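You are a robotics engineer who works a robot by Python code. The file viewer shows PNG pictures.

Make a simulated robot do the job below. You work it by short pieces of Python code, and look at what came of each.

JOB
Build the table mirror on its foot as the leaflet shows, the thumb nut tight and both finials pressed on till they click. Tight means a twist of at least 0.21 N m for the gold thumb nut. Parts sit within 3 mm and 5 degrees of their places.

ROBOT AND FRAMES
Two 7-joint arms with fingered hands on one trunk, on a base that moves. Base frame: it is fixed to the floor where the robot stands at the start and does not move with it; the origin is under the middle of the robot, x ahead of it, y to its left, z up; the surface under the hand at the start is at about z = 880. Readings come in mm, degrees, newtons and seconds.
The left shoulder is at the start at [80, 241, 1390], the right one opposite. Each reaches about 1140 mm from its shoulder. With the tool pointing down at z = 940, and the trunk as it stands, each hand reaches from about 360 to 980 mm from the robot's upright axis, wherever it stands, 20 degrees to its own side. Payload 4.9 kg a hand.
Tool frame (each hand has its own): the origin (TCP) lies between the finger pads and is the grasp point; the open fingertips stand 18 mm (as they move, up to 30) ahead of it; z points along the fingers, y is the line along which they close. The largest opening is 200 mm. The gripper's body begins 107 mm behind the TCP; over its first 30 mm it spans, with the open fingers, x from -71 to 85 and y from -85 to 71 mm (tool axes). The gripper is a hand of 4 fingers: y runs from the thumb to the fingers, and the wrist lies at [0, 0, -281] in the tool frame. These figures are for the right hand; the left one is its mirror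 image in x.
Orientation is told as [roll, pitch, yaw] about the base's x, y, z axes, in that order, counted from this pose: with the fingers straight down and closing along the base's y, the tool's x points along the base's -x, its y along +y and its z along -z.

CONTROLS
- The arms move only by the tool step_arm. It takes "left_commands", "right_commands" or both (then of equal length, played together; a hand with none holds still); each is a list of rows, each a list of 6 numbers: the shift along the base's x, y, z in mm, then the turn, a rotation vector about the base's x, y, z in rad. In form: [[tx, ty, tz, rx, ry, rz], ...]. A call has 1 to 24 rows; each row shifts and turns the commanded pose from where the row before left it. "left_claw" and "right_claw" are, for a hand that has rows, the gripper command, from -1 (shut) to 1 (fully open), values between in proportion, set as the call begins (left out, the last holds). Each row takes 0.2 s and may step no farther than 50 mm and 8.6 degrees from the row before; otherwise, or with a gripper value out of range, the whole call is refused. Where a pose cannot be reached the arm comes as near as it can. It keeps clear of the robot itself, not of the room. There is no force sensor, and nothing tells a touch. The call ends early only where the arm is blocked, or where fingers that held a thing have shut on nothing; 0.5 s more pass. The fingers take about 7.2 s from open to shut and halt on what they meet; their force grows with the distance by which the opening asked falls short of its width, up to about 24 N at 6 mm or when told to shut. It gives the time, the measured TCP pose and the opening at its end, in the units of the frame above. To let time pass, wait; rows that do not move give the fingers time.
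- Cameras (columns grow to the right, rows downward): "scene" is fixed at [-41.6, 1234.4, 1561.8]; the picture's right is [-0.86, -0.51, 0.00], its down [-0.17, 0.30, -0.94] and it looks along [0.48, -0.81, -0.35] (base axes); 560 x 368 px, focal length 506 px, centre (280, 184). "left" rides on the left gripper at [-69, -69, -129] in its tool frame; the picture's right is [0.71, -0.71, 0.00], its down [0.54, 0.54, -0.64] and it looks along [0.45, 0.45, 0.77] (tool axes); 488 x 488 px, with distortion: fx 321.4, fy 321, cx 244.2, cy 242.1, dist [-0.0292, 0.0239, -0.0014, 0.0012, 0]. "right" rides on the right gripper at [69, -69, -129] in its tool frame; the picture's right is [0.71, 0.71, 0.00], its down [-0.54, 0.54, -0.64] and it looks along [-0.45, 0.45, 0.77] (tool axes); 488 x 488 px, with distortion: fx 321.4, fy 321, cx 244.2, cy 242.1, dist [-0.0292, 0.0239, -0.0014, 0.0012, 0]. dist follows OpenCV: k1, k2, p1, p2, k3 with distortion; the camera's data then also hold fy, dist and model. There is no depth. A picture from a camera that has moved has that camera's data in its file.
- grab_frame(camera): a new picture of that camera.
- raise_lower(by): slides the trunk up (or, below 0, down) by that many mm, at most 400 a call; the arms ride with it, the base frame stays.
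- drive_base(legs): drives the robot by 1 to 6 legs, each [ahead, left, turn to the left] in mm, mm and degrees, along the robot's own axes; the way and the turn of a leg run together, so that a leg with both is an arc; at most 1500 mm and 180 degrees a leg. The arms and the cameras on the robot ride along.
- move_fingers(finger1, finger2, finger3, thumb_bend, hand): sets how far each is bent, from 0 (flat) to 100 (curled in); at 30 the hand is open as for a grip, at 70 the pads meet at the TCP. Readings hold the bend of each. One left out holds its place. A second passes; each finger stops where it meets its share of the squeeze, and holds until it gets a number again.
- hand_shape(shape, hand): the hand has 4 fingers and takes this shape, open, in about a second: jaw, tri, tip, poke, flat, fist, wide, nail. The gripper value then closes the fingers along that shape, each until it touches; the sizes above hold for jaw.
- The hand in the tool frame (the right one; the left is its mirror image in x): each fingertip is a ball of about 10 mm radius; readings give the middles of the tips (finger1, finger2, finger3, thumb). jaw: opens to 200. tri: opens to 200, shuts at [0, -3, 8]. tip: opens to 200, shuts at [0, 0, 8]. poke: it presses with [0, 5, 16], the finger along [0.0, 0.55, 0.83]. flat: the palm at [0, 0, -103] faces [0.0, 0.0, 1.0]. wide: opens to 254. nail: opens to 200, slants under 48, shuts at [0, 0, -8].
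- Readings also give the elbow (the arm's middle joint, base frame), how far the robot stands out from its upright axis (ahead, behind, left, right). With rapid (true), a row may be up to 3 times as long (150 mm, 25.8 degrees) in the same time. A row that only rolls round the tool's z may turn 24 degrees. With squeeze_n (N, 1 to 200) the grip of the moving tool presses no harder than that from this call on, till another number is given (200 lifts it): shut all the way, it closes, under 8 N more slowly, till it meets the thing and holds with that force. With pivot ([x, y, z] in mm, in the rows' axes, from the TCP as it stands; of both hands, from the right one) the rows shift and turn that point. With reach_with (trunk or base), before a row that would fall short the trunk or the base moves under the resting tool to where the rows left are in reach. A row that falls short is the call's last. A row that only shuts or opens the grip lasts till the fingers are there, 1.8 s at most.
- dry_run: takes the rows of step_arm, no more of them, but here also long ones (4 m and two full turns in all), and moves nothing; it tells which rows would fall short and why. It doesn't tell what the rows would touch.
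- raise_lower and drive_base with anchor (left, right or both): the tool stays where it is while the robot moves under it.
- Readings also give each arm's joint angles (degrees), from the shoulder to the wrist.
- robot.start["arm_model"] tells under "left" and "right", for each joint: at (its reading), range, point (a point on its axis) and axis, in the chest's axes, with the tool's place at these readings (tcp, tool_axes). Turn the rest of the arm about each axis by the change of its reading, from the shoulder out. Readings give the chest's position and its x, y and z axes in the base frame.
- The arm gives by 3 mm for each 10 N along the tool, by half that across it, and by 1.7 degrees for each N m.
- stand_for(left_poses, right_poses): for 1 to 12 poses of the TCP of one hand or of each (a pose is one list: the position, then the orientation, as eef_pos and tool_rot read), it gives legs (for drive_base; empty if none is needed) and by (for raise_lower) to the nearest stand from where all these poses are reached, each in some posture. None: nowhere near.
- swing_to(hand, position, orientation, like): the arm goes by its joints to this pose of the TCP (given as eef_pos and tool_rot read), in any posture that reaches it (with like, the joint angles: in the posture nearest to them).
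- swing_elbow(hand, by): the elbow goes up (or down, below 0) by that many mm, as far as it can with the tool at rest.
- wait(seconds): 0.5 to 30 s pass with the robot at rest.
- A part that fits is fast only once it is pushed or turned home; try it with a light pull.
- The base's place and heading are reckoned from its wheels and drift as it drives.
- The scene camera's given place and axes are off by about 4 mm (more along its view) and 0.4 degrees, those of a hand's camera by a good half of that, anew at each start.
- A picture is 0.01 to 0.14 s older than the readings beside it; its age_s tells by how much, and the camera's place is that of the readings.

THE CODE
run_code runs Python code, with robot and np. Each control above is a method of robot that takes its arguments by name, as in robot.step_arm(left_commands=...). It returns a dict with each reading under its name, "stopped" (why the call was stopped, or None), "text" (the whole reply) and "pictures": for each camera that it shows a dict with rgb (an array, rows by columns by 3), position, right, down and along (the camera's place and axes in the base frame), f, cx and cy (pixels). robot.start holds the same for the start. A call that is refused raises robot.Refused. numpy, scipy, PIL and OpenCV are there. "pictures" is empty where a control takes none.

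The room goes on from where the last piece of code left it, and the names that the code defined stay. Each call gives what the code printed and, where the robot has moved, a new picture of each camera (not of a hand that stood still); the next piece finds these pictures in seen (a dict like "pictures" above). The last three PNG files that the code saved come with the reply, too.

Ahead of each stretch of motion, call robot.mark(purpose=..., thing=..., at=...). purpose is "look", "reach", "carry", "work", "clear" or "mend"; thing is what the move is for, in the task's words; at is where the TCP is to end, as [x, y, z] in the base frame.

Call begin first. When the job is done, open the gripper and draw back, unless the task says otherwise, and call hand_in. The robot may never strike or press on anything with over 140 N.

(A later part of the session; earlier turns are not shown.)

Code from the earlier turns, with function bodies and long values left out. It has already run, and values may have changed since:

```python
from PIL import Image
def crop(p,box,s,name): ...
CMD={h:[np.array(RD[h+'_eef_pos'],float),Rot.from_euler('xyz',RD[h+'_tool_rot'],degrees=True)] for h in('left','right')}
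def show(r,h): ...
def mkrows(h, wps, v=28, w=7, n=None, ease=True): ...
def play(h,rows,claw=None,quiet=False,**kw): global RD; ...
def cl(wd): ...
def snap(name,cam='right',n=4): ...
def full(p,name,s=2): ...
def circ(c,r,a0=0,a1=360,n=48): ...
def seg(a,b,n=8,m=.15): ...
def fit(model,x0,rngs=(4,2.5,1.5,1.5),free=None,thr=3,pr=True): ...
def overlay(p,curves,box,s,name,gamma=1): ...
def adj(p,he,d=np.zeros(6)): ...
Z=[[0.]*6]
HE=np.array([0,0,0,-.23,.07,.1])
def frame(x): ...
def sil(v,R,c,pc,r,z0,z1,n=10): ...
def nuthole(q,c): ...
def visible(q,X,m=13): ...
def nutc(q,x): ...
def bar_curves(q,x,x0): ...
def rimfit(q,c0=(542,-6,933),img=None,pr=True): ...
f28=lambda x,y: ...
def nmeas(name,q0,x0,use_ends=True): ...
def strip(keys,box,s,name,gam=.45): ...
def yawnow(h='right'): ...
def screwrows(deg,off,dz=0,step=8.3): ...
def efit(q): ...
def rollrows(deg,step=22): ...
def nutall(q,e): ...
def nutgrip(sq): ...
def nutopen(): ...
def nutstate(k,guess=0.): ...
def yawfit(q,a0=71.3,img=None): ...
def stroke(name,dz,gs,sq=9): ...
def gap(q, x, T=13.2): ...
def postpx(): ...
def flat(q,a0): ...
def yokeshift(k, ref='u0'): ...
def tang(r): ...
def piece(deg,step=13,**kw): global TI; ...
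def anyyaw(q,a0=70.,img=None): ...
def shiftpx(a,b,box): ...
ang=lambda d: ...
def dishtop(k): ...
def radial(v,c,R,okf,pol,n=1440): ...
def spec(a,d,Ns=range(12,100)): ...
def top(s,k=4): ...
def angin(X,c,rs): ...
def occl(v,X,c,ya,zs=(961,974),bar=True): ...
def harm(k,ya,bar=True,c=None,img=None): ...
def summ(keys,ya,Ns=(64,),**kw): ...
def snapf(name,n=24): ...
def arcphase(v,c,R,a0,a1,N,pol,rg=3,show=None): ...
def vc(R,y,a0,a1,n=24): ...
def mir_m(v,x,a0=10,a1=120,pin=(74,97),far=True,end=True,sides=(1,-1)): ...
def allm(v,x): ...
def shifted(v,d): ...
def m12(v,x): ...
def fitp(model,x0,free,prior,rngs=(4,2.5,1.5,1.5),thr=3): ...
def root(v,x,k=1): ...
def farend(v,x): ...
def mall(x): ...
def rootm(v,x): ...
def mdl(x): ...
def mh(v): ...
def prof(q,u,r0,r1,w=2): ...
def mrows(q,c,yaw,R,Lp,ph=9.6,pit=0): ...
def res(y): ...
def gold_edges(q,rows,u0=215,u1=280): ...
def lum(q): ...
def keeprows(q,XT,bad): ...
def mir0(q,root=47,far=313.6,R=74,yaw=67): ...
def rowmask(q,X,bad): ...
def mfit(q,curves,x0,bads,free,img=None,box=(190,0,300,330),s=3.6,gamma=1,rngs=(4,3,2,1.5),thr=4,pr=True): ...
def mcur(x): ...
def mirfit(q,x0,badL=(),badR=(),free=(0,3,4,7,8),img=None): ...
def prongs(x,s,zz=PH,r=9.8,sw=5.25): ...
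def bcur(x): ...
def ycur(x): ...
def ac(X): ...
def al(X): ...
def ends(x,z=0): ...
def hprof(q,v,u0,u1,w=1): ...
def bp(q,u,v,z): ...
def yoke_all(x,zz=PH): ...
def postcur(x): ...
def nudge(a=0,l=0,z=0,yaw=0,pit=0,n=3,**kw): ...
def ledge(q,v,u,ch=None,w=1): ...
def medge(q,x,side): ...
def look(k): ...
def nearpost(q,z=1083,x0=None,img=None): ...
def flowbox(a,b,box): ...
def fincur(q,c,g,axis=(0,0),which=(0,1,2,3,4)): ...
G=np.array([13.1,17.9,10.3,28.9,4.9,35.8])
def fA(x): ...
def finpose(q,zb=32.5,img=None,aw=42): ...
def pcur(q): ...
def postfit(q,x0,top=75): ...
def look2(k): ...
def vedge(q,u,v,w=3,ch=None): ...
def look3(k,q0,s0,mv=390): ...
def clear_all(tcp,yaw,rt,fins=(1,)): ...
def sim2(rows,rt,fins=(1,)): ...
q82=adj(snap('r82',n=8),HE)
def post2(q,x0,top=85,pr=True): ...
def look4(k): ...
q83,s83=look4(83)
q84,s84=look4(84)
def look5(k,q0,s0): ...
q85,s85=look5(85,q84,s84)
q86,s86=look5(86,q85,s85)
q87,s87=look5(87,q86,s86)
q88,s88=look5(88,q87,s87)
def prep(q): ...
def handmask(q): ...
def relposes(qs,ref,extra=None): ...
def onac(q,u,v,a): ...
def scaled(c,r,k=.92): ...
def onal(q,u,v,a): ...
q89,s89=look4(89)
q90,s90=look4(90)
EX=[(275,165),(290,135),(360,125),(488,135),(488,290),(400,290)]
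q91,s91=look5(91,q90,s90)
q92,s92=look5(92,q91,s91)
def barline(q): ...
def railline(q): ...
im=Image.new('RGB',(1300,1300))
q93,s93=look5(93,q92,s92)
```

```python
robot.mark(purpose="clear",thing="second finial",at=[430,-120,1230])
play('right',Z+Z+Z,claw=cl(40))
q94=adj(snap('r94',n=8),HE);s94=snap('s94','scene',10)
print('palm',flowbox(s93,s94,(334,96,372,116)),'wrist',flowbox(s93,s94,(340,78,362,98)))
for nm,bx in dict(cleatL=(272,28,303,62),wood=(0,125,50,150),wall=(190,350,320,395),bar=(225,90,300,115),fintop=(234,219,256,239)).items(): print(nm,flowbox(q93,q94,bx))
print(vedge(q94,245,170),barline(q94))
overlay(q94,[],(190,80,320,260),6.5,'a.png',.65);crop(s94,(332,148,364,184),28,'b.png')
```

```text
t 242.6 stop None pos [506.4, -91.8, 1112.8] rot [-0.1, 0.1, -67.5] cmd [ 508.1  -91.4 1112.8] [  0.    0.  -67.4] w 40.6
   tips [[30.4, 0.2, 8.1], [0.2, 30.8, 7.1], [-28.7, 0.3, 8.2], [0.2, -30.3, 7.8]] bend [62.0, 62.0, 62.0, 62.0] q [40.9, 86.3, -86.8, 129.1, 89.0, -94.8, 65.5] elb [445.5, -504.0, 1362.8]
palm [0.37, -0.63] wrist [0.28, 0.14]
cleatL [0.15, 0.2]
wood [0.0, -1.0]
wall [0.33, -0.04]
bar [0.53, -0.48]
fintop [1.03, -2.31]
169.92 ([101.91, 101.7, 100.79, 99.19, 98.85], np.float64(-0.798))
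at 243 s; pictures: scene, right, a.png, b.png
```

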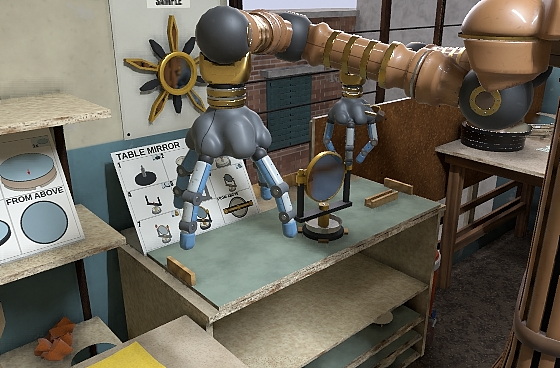

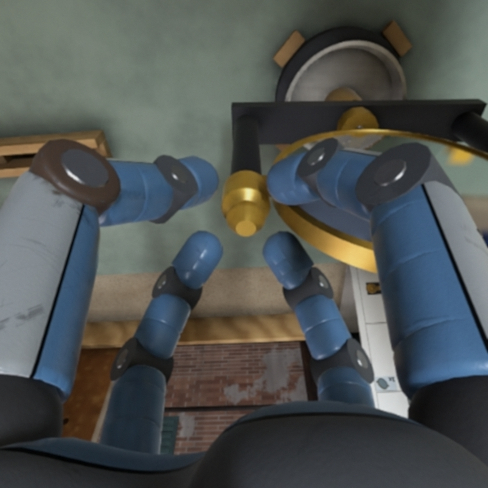

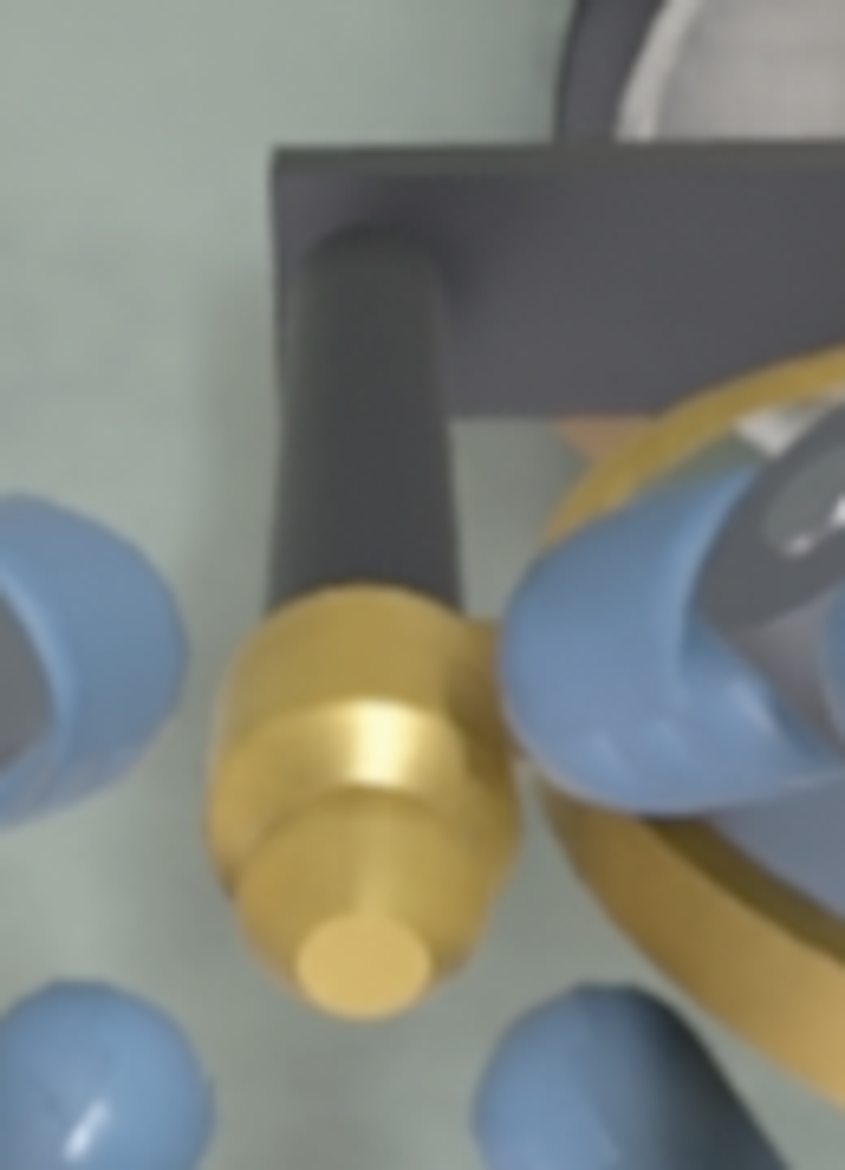

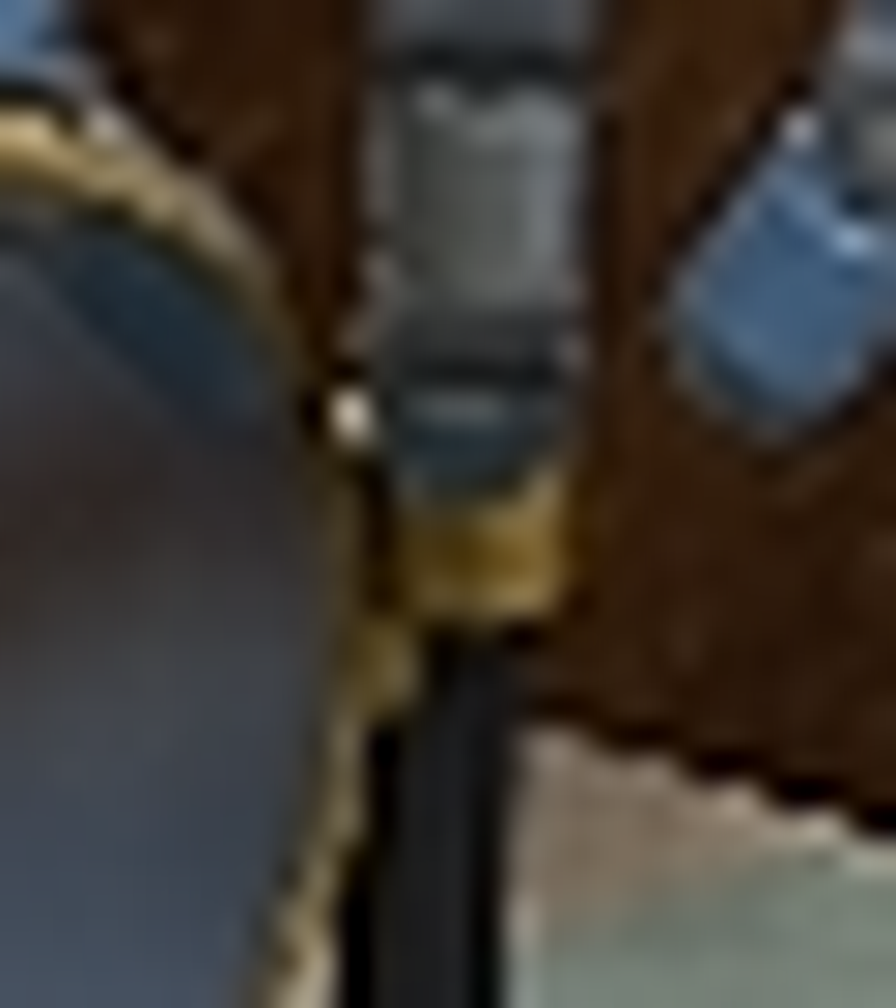

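```python
robot.mark(purpose="clear",thing="second finial",at=[447,-40,1245])
p=CMD['right'][0].copy()
rows=mkrows('right',[([p[0],p[1],1165],-67.4),([495,-82,1205],-67.4),([450,-40,1245],-67.4)],v=17)
d=robot.dry_run(right_commands=rows);print(d['text'][:60],sim2(rows,30),sim2(rows,45))
play('right',rows,claw=1)
RD=robot.wait(seconds=3);show(RD,'right')
q95=adj(snap('r95',n=10),HE);s95=snap('s95','scene',12)
full(q95,'a.png',2.5);crop(s95,(280,135,430,250),8.5,'b.png')
```

```text
every row is in reach
right fingertips at the last pose, as  [(3, 327), (7, 325), (16, 322), (26, 320), (36, 316), (47, 312), (57, 307), (64, 299), (72, 292), (82, 286), (90, 282), (94, 280)] [(12, 327), (13, 325), (17, 322), (26, 320), (34, 316), (44, 312), (53, 307), (59, 299), (67, 292), (76, 286), (84, 282), (88, 280)]
t 245.9 stop None pos [446.1, -41.3, 1244.9] rot [-0.1, 0.0, -67.5] cmd [ 450.  -40. 1245.] [  0.    0.  -67.4] w 200.0
   tips [[110.5, 0.9, 8.2], [-0.7, 110.2, 8.9], [-110.3, 0.1, 8.0], [0.8, -109.2, 8.0]] bend [30.0, 30.0, 30.0, 30.0] q [33.0, 97.0, -72.5, 130.6, 106.8, -98.5, 77.4] elb [473.6, -448.1, 1456.1]
t 248.9 stop None pos [447.1, -42.2, 1245.2] rot [-0.1, 0.1, -67.5] cmd [ 450.  -40. 1245.] [  0.    0.  -67.4] w 200.0
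   tips [[110.5, 0.9, 8.2], [-0.7, 110.2, 8.9], [-110.3, 0.1, 8.0], [0.8, -109.2, 8.0]] bend [30.0, 30.0, 30.0, 30.0] q [33.1, 97.0, -72.5, 130.8, 106.8, -98.4, 77.5] elb [472.3, -451.2, 1454.1]
at 249 s; pictures: scene, right, a.png, b.png
```

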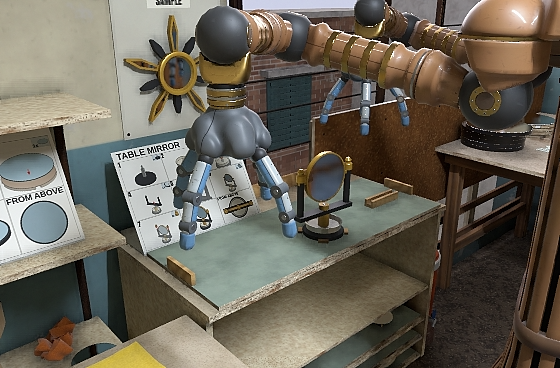

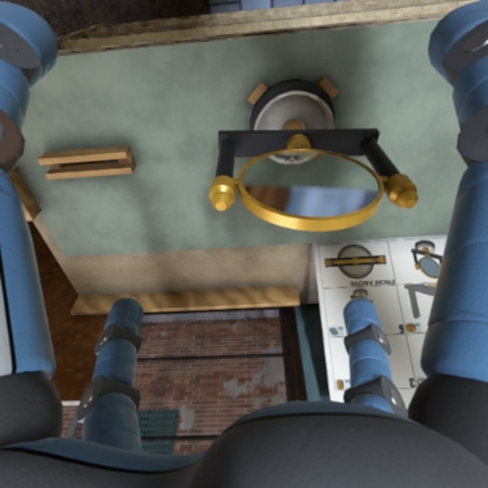

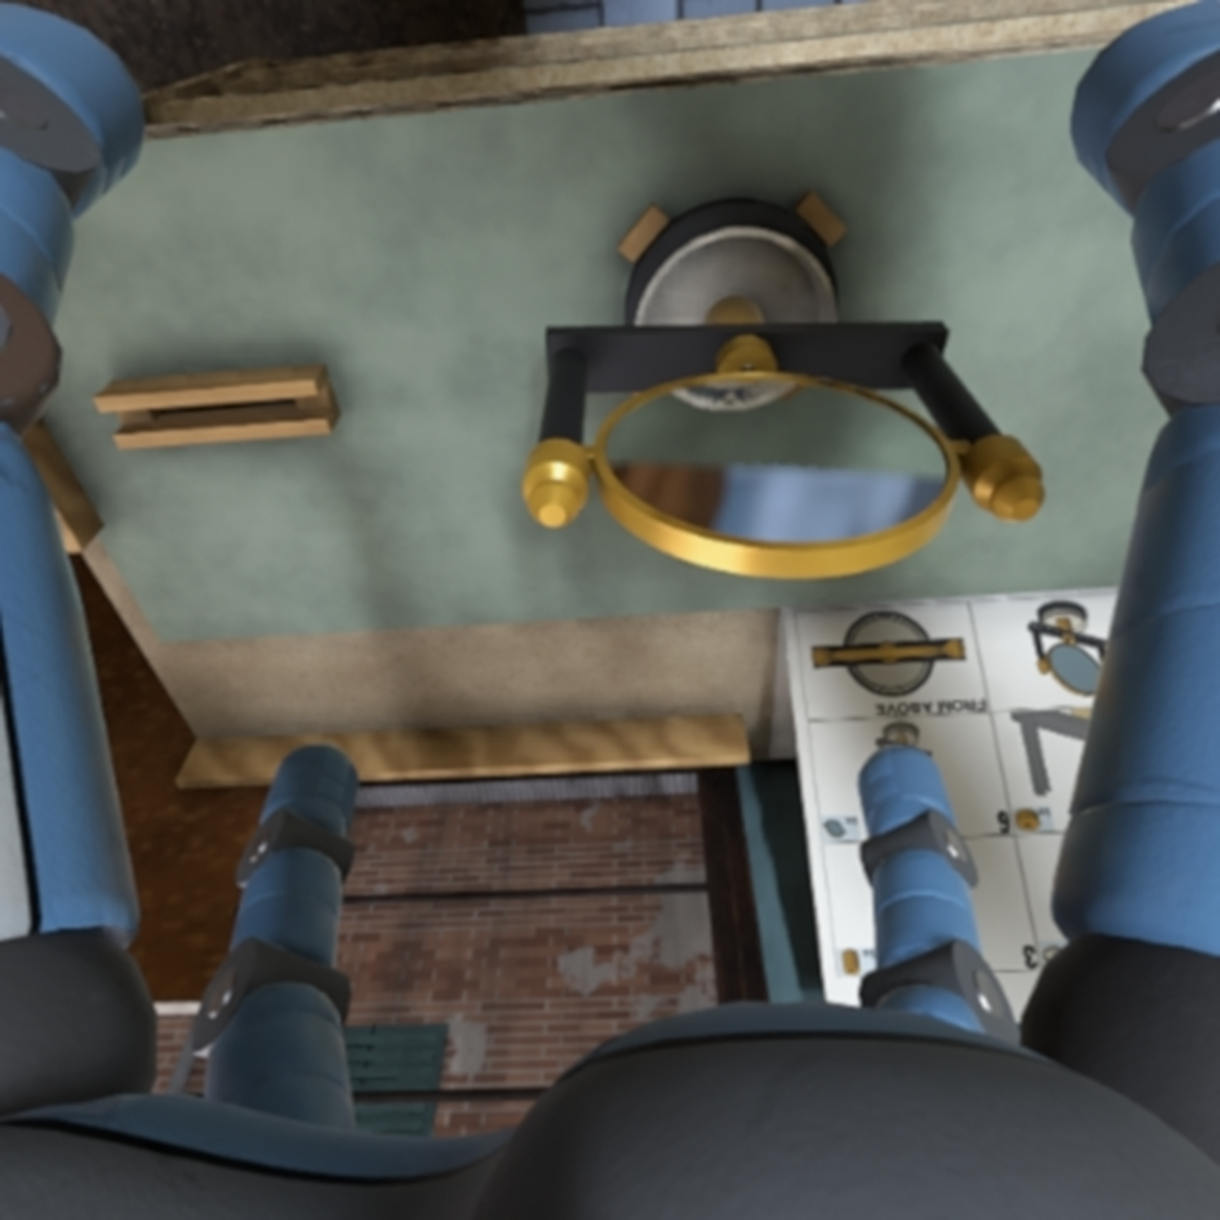

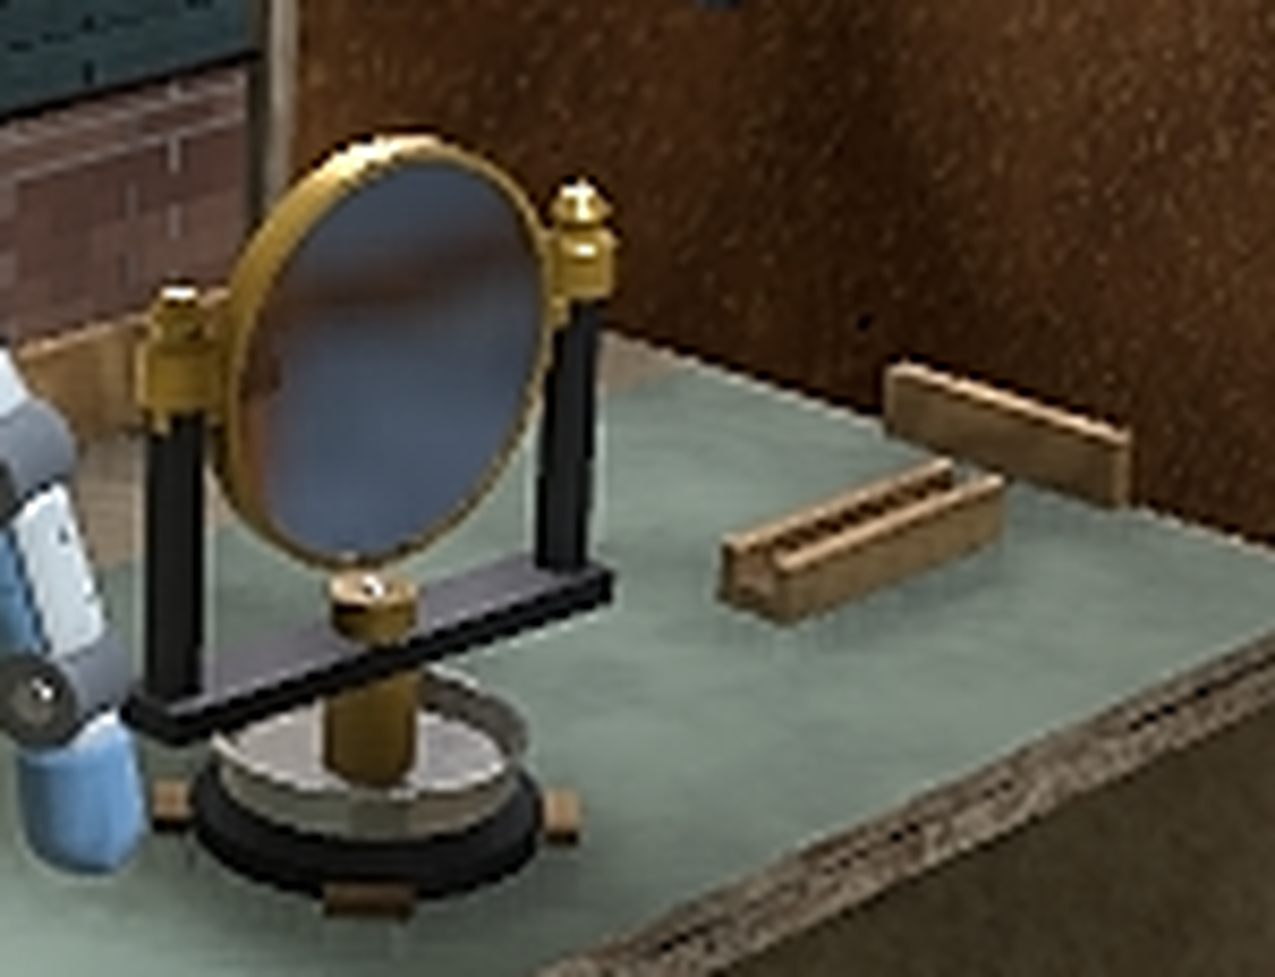

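```python
q=q95
def f(x):
    F,Rm,c=frame(x)
    return [F(l) for s in(1,-1) for l in sil(q,Rm,c,np.array([s*91.2,0]),9.7,42,80,12)]+[F(seg([-100,15.9,-13.4],[-66,15.9,-13.4],10,0)),F(seg([55,15.9,-13.4],[100,15.9,-13.4],12,0)),F(seg([-103,14,0],[-103,-4,0],8,0)),F(circ([0,0,-39.5],56.45,30,150,30))]
y=mfit(lum(q),f,np.r_[541.5,-5.3,973,68.1,0,0],[()]*12,(0,1,2,3,5),thr=1.5,rngs=(5,3,2,1.5));F,Rm,c=frame(y)
def fm(x):
    Fm,_,_=frame(x);return [Fm(vc(x[6],-6.5,25,155,30)),Fm(vc(x[6],6.5,195,225,10)),Fm(vc(x[6],6.5,315,345,10)),Fm(vc(x[7],6.5,0,360,60))]
m=fit(lambda x:[(q,l) for l in fm(x)],np.r_[Rm@[0,0,98.5]+c,y[3],0,0,74.5,70.5],free=[0,1,3,4,6,7],thr=3,rngs=(2.5,2,1.5))
print('mirror in yoke frame',Rm.T@(m[:3]-c),'yaw',m[3]-y[3],'tilt',m[4])
C=[]
for s in(1,-1):
    x=fit(lambda x:[(q,l) for l in fincur(q,x[:3],G*1.012,which=(0,1,3,4))],Rm@[s*91.2,0,104]+c,free=[0,1],thr=1.5,rngs=(3,2,1.5),pr=False);print('finial',s,Rm.T@(x-c));C+=fincur(q,x,G*1.012,which=(0,1,3,4))
overlay(q,f(y)+fm(m)+C,(195,70,430,245),5.4,'a.png',.8)
A=robot.start['pictures']['scene']['rgb'];B=s95['rgb'];Image.fromarray(np.vstack([A,B]).astype(np.uint8)).resize((1008,1325),Image.LANCZOS).save('b.png')
```

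```text
fit [541.57, -5.06, 973.66, 68.43, 0.0, -0.24] n 107 mad px 0.12
fit [540.73, -6.3, 1072.16, 68.02, 0.89, 0.0, 74.09, 70.01] n 98 mad px 0.35
mirror in yoke frame [-1.1  0.3 98.5] yaw -0.4086025783851568 tilt 0.888462161615259
finial 1 [ 91.5  -0.2 104. ]
finial -1 [-91.5   0.4 104. ]
at 249 s; pictures: a.png, b.png
```

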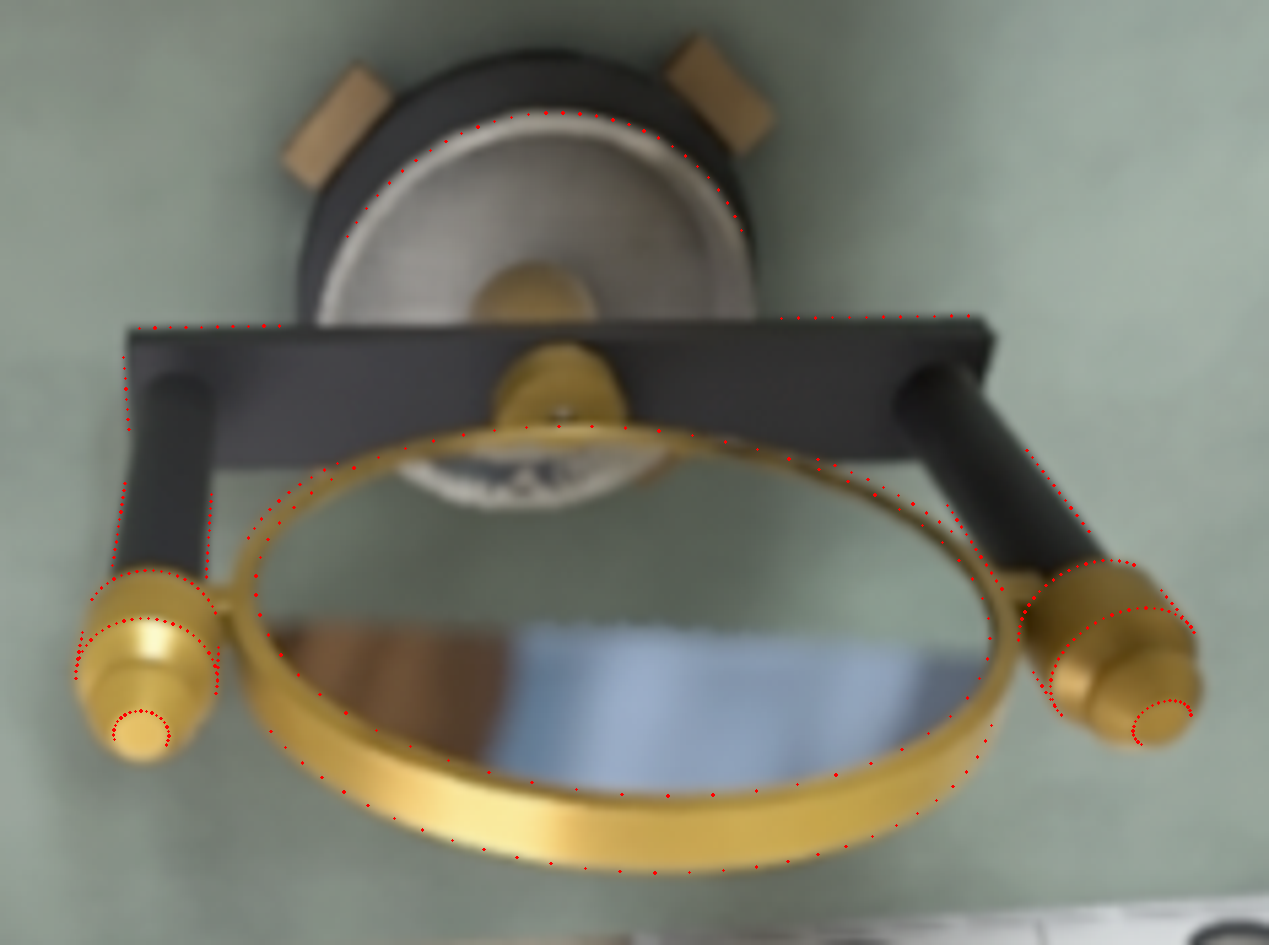

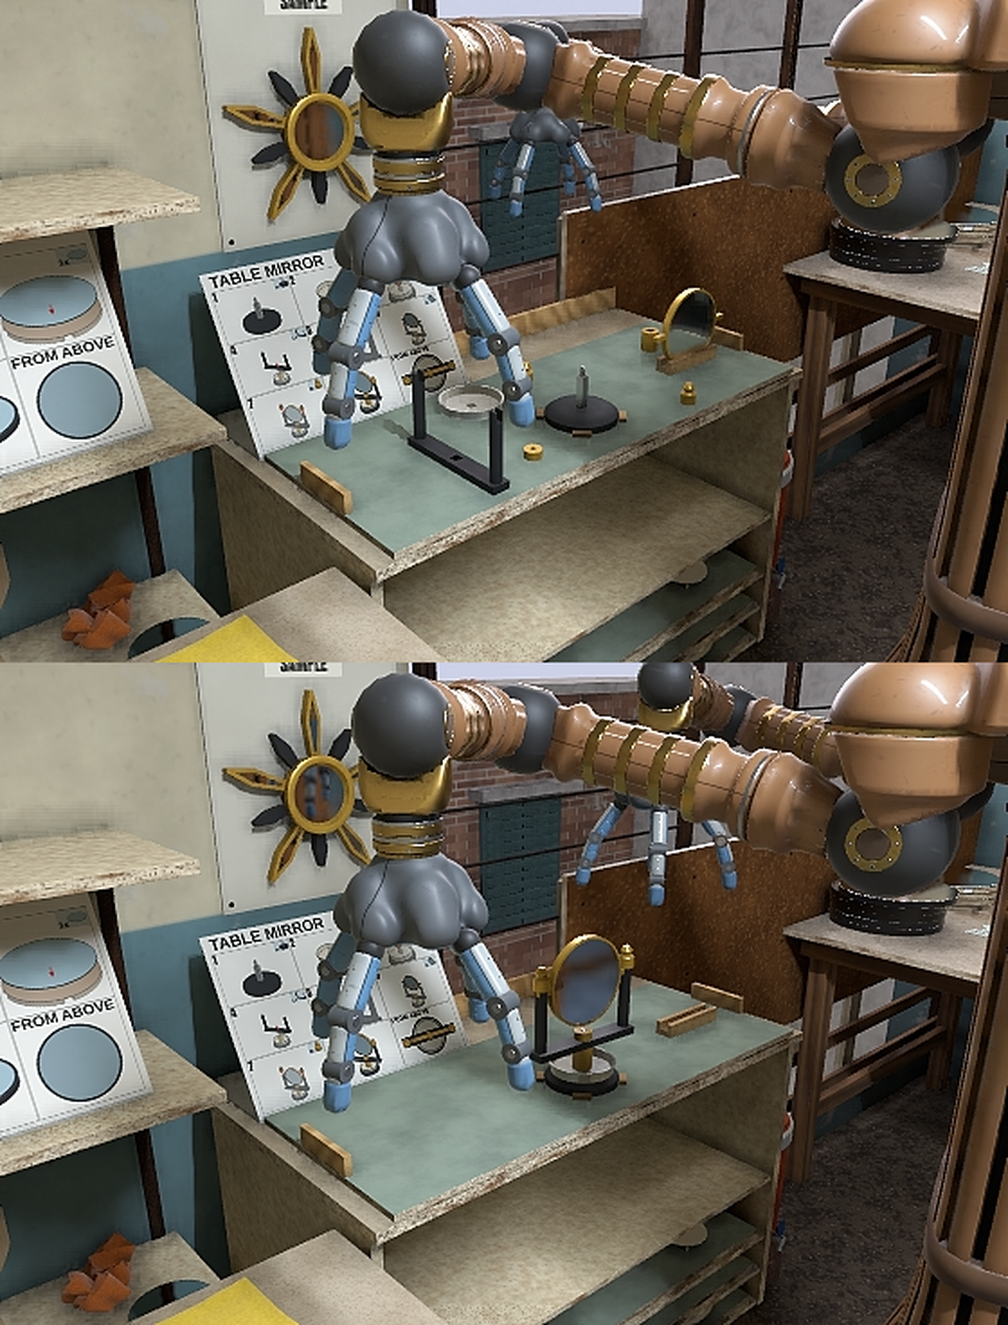

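Request:
hand_in()

```text
Handed in.
```

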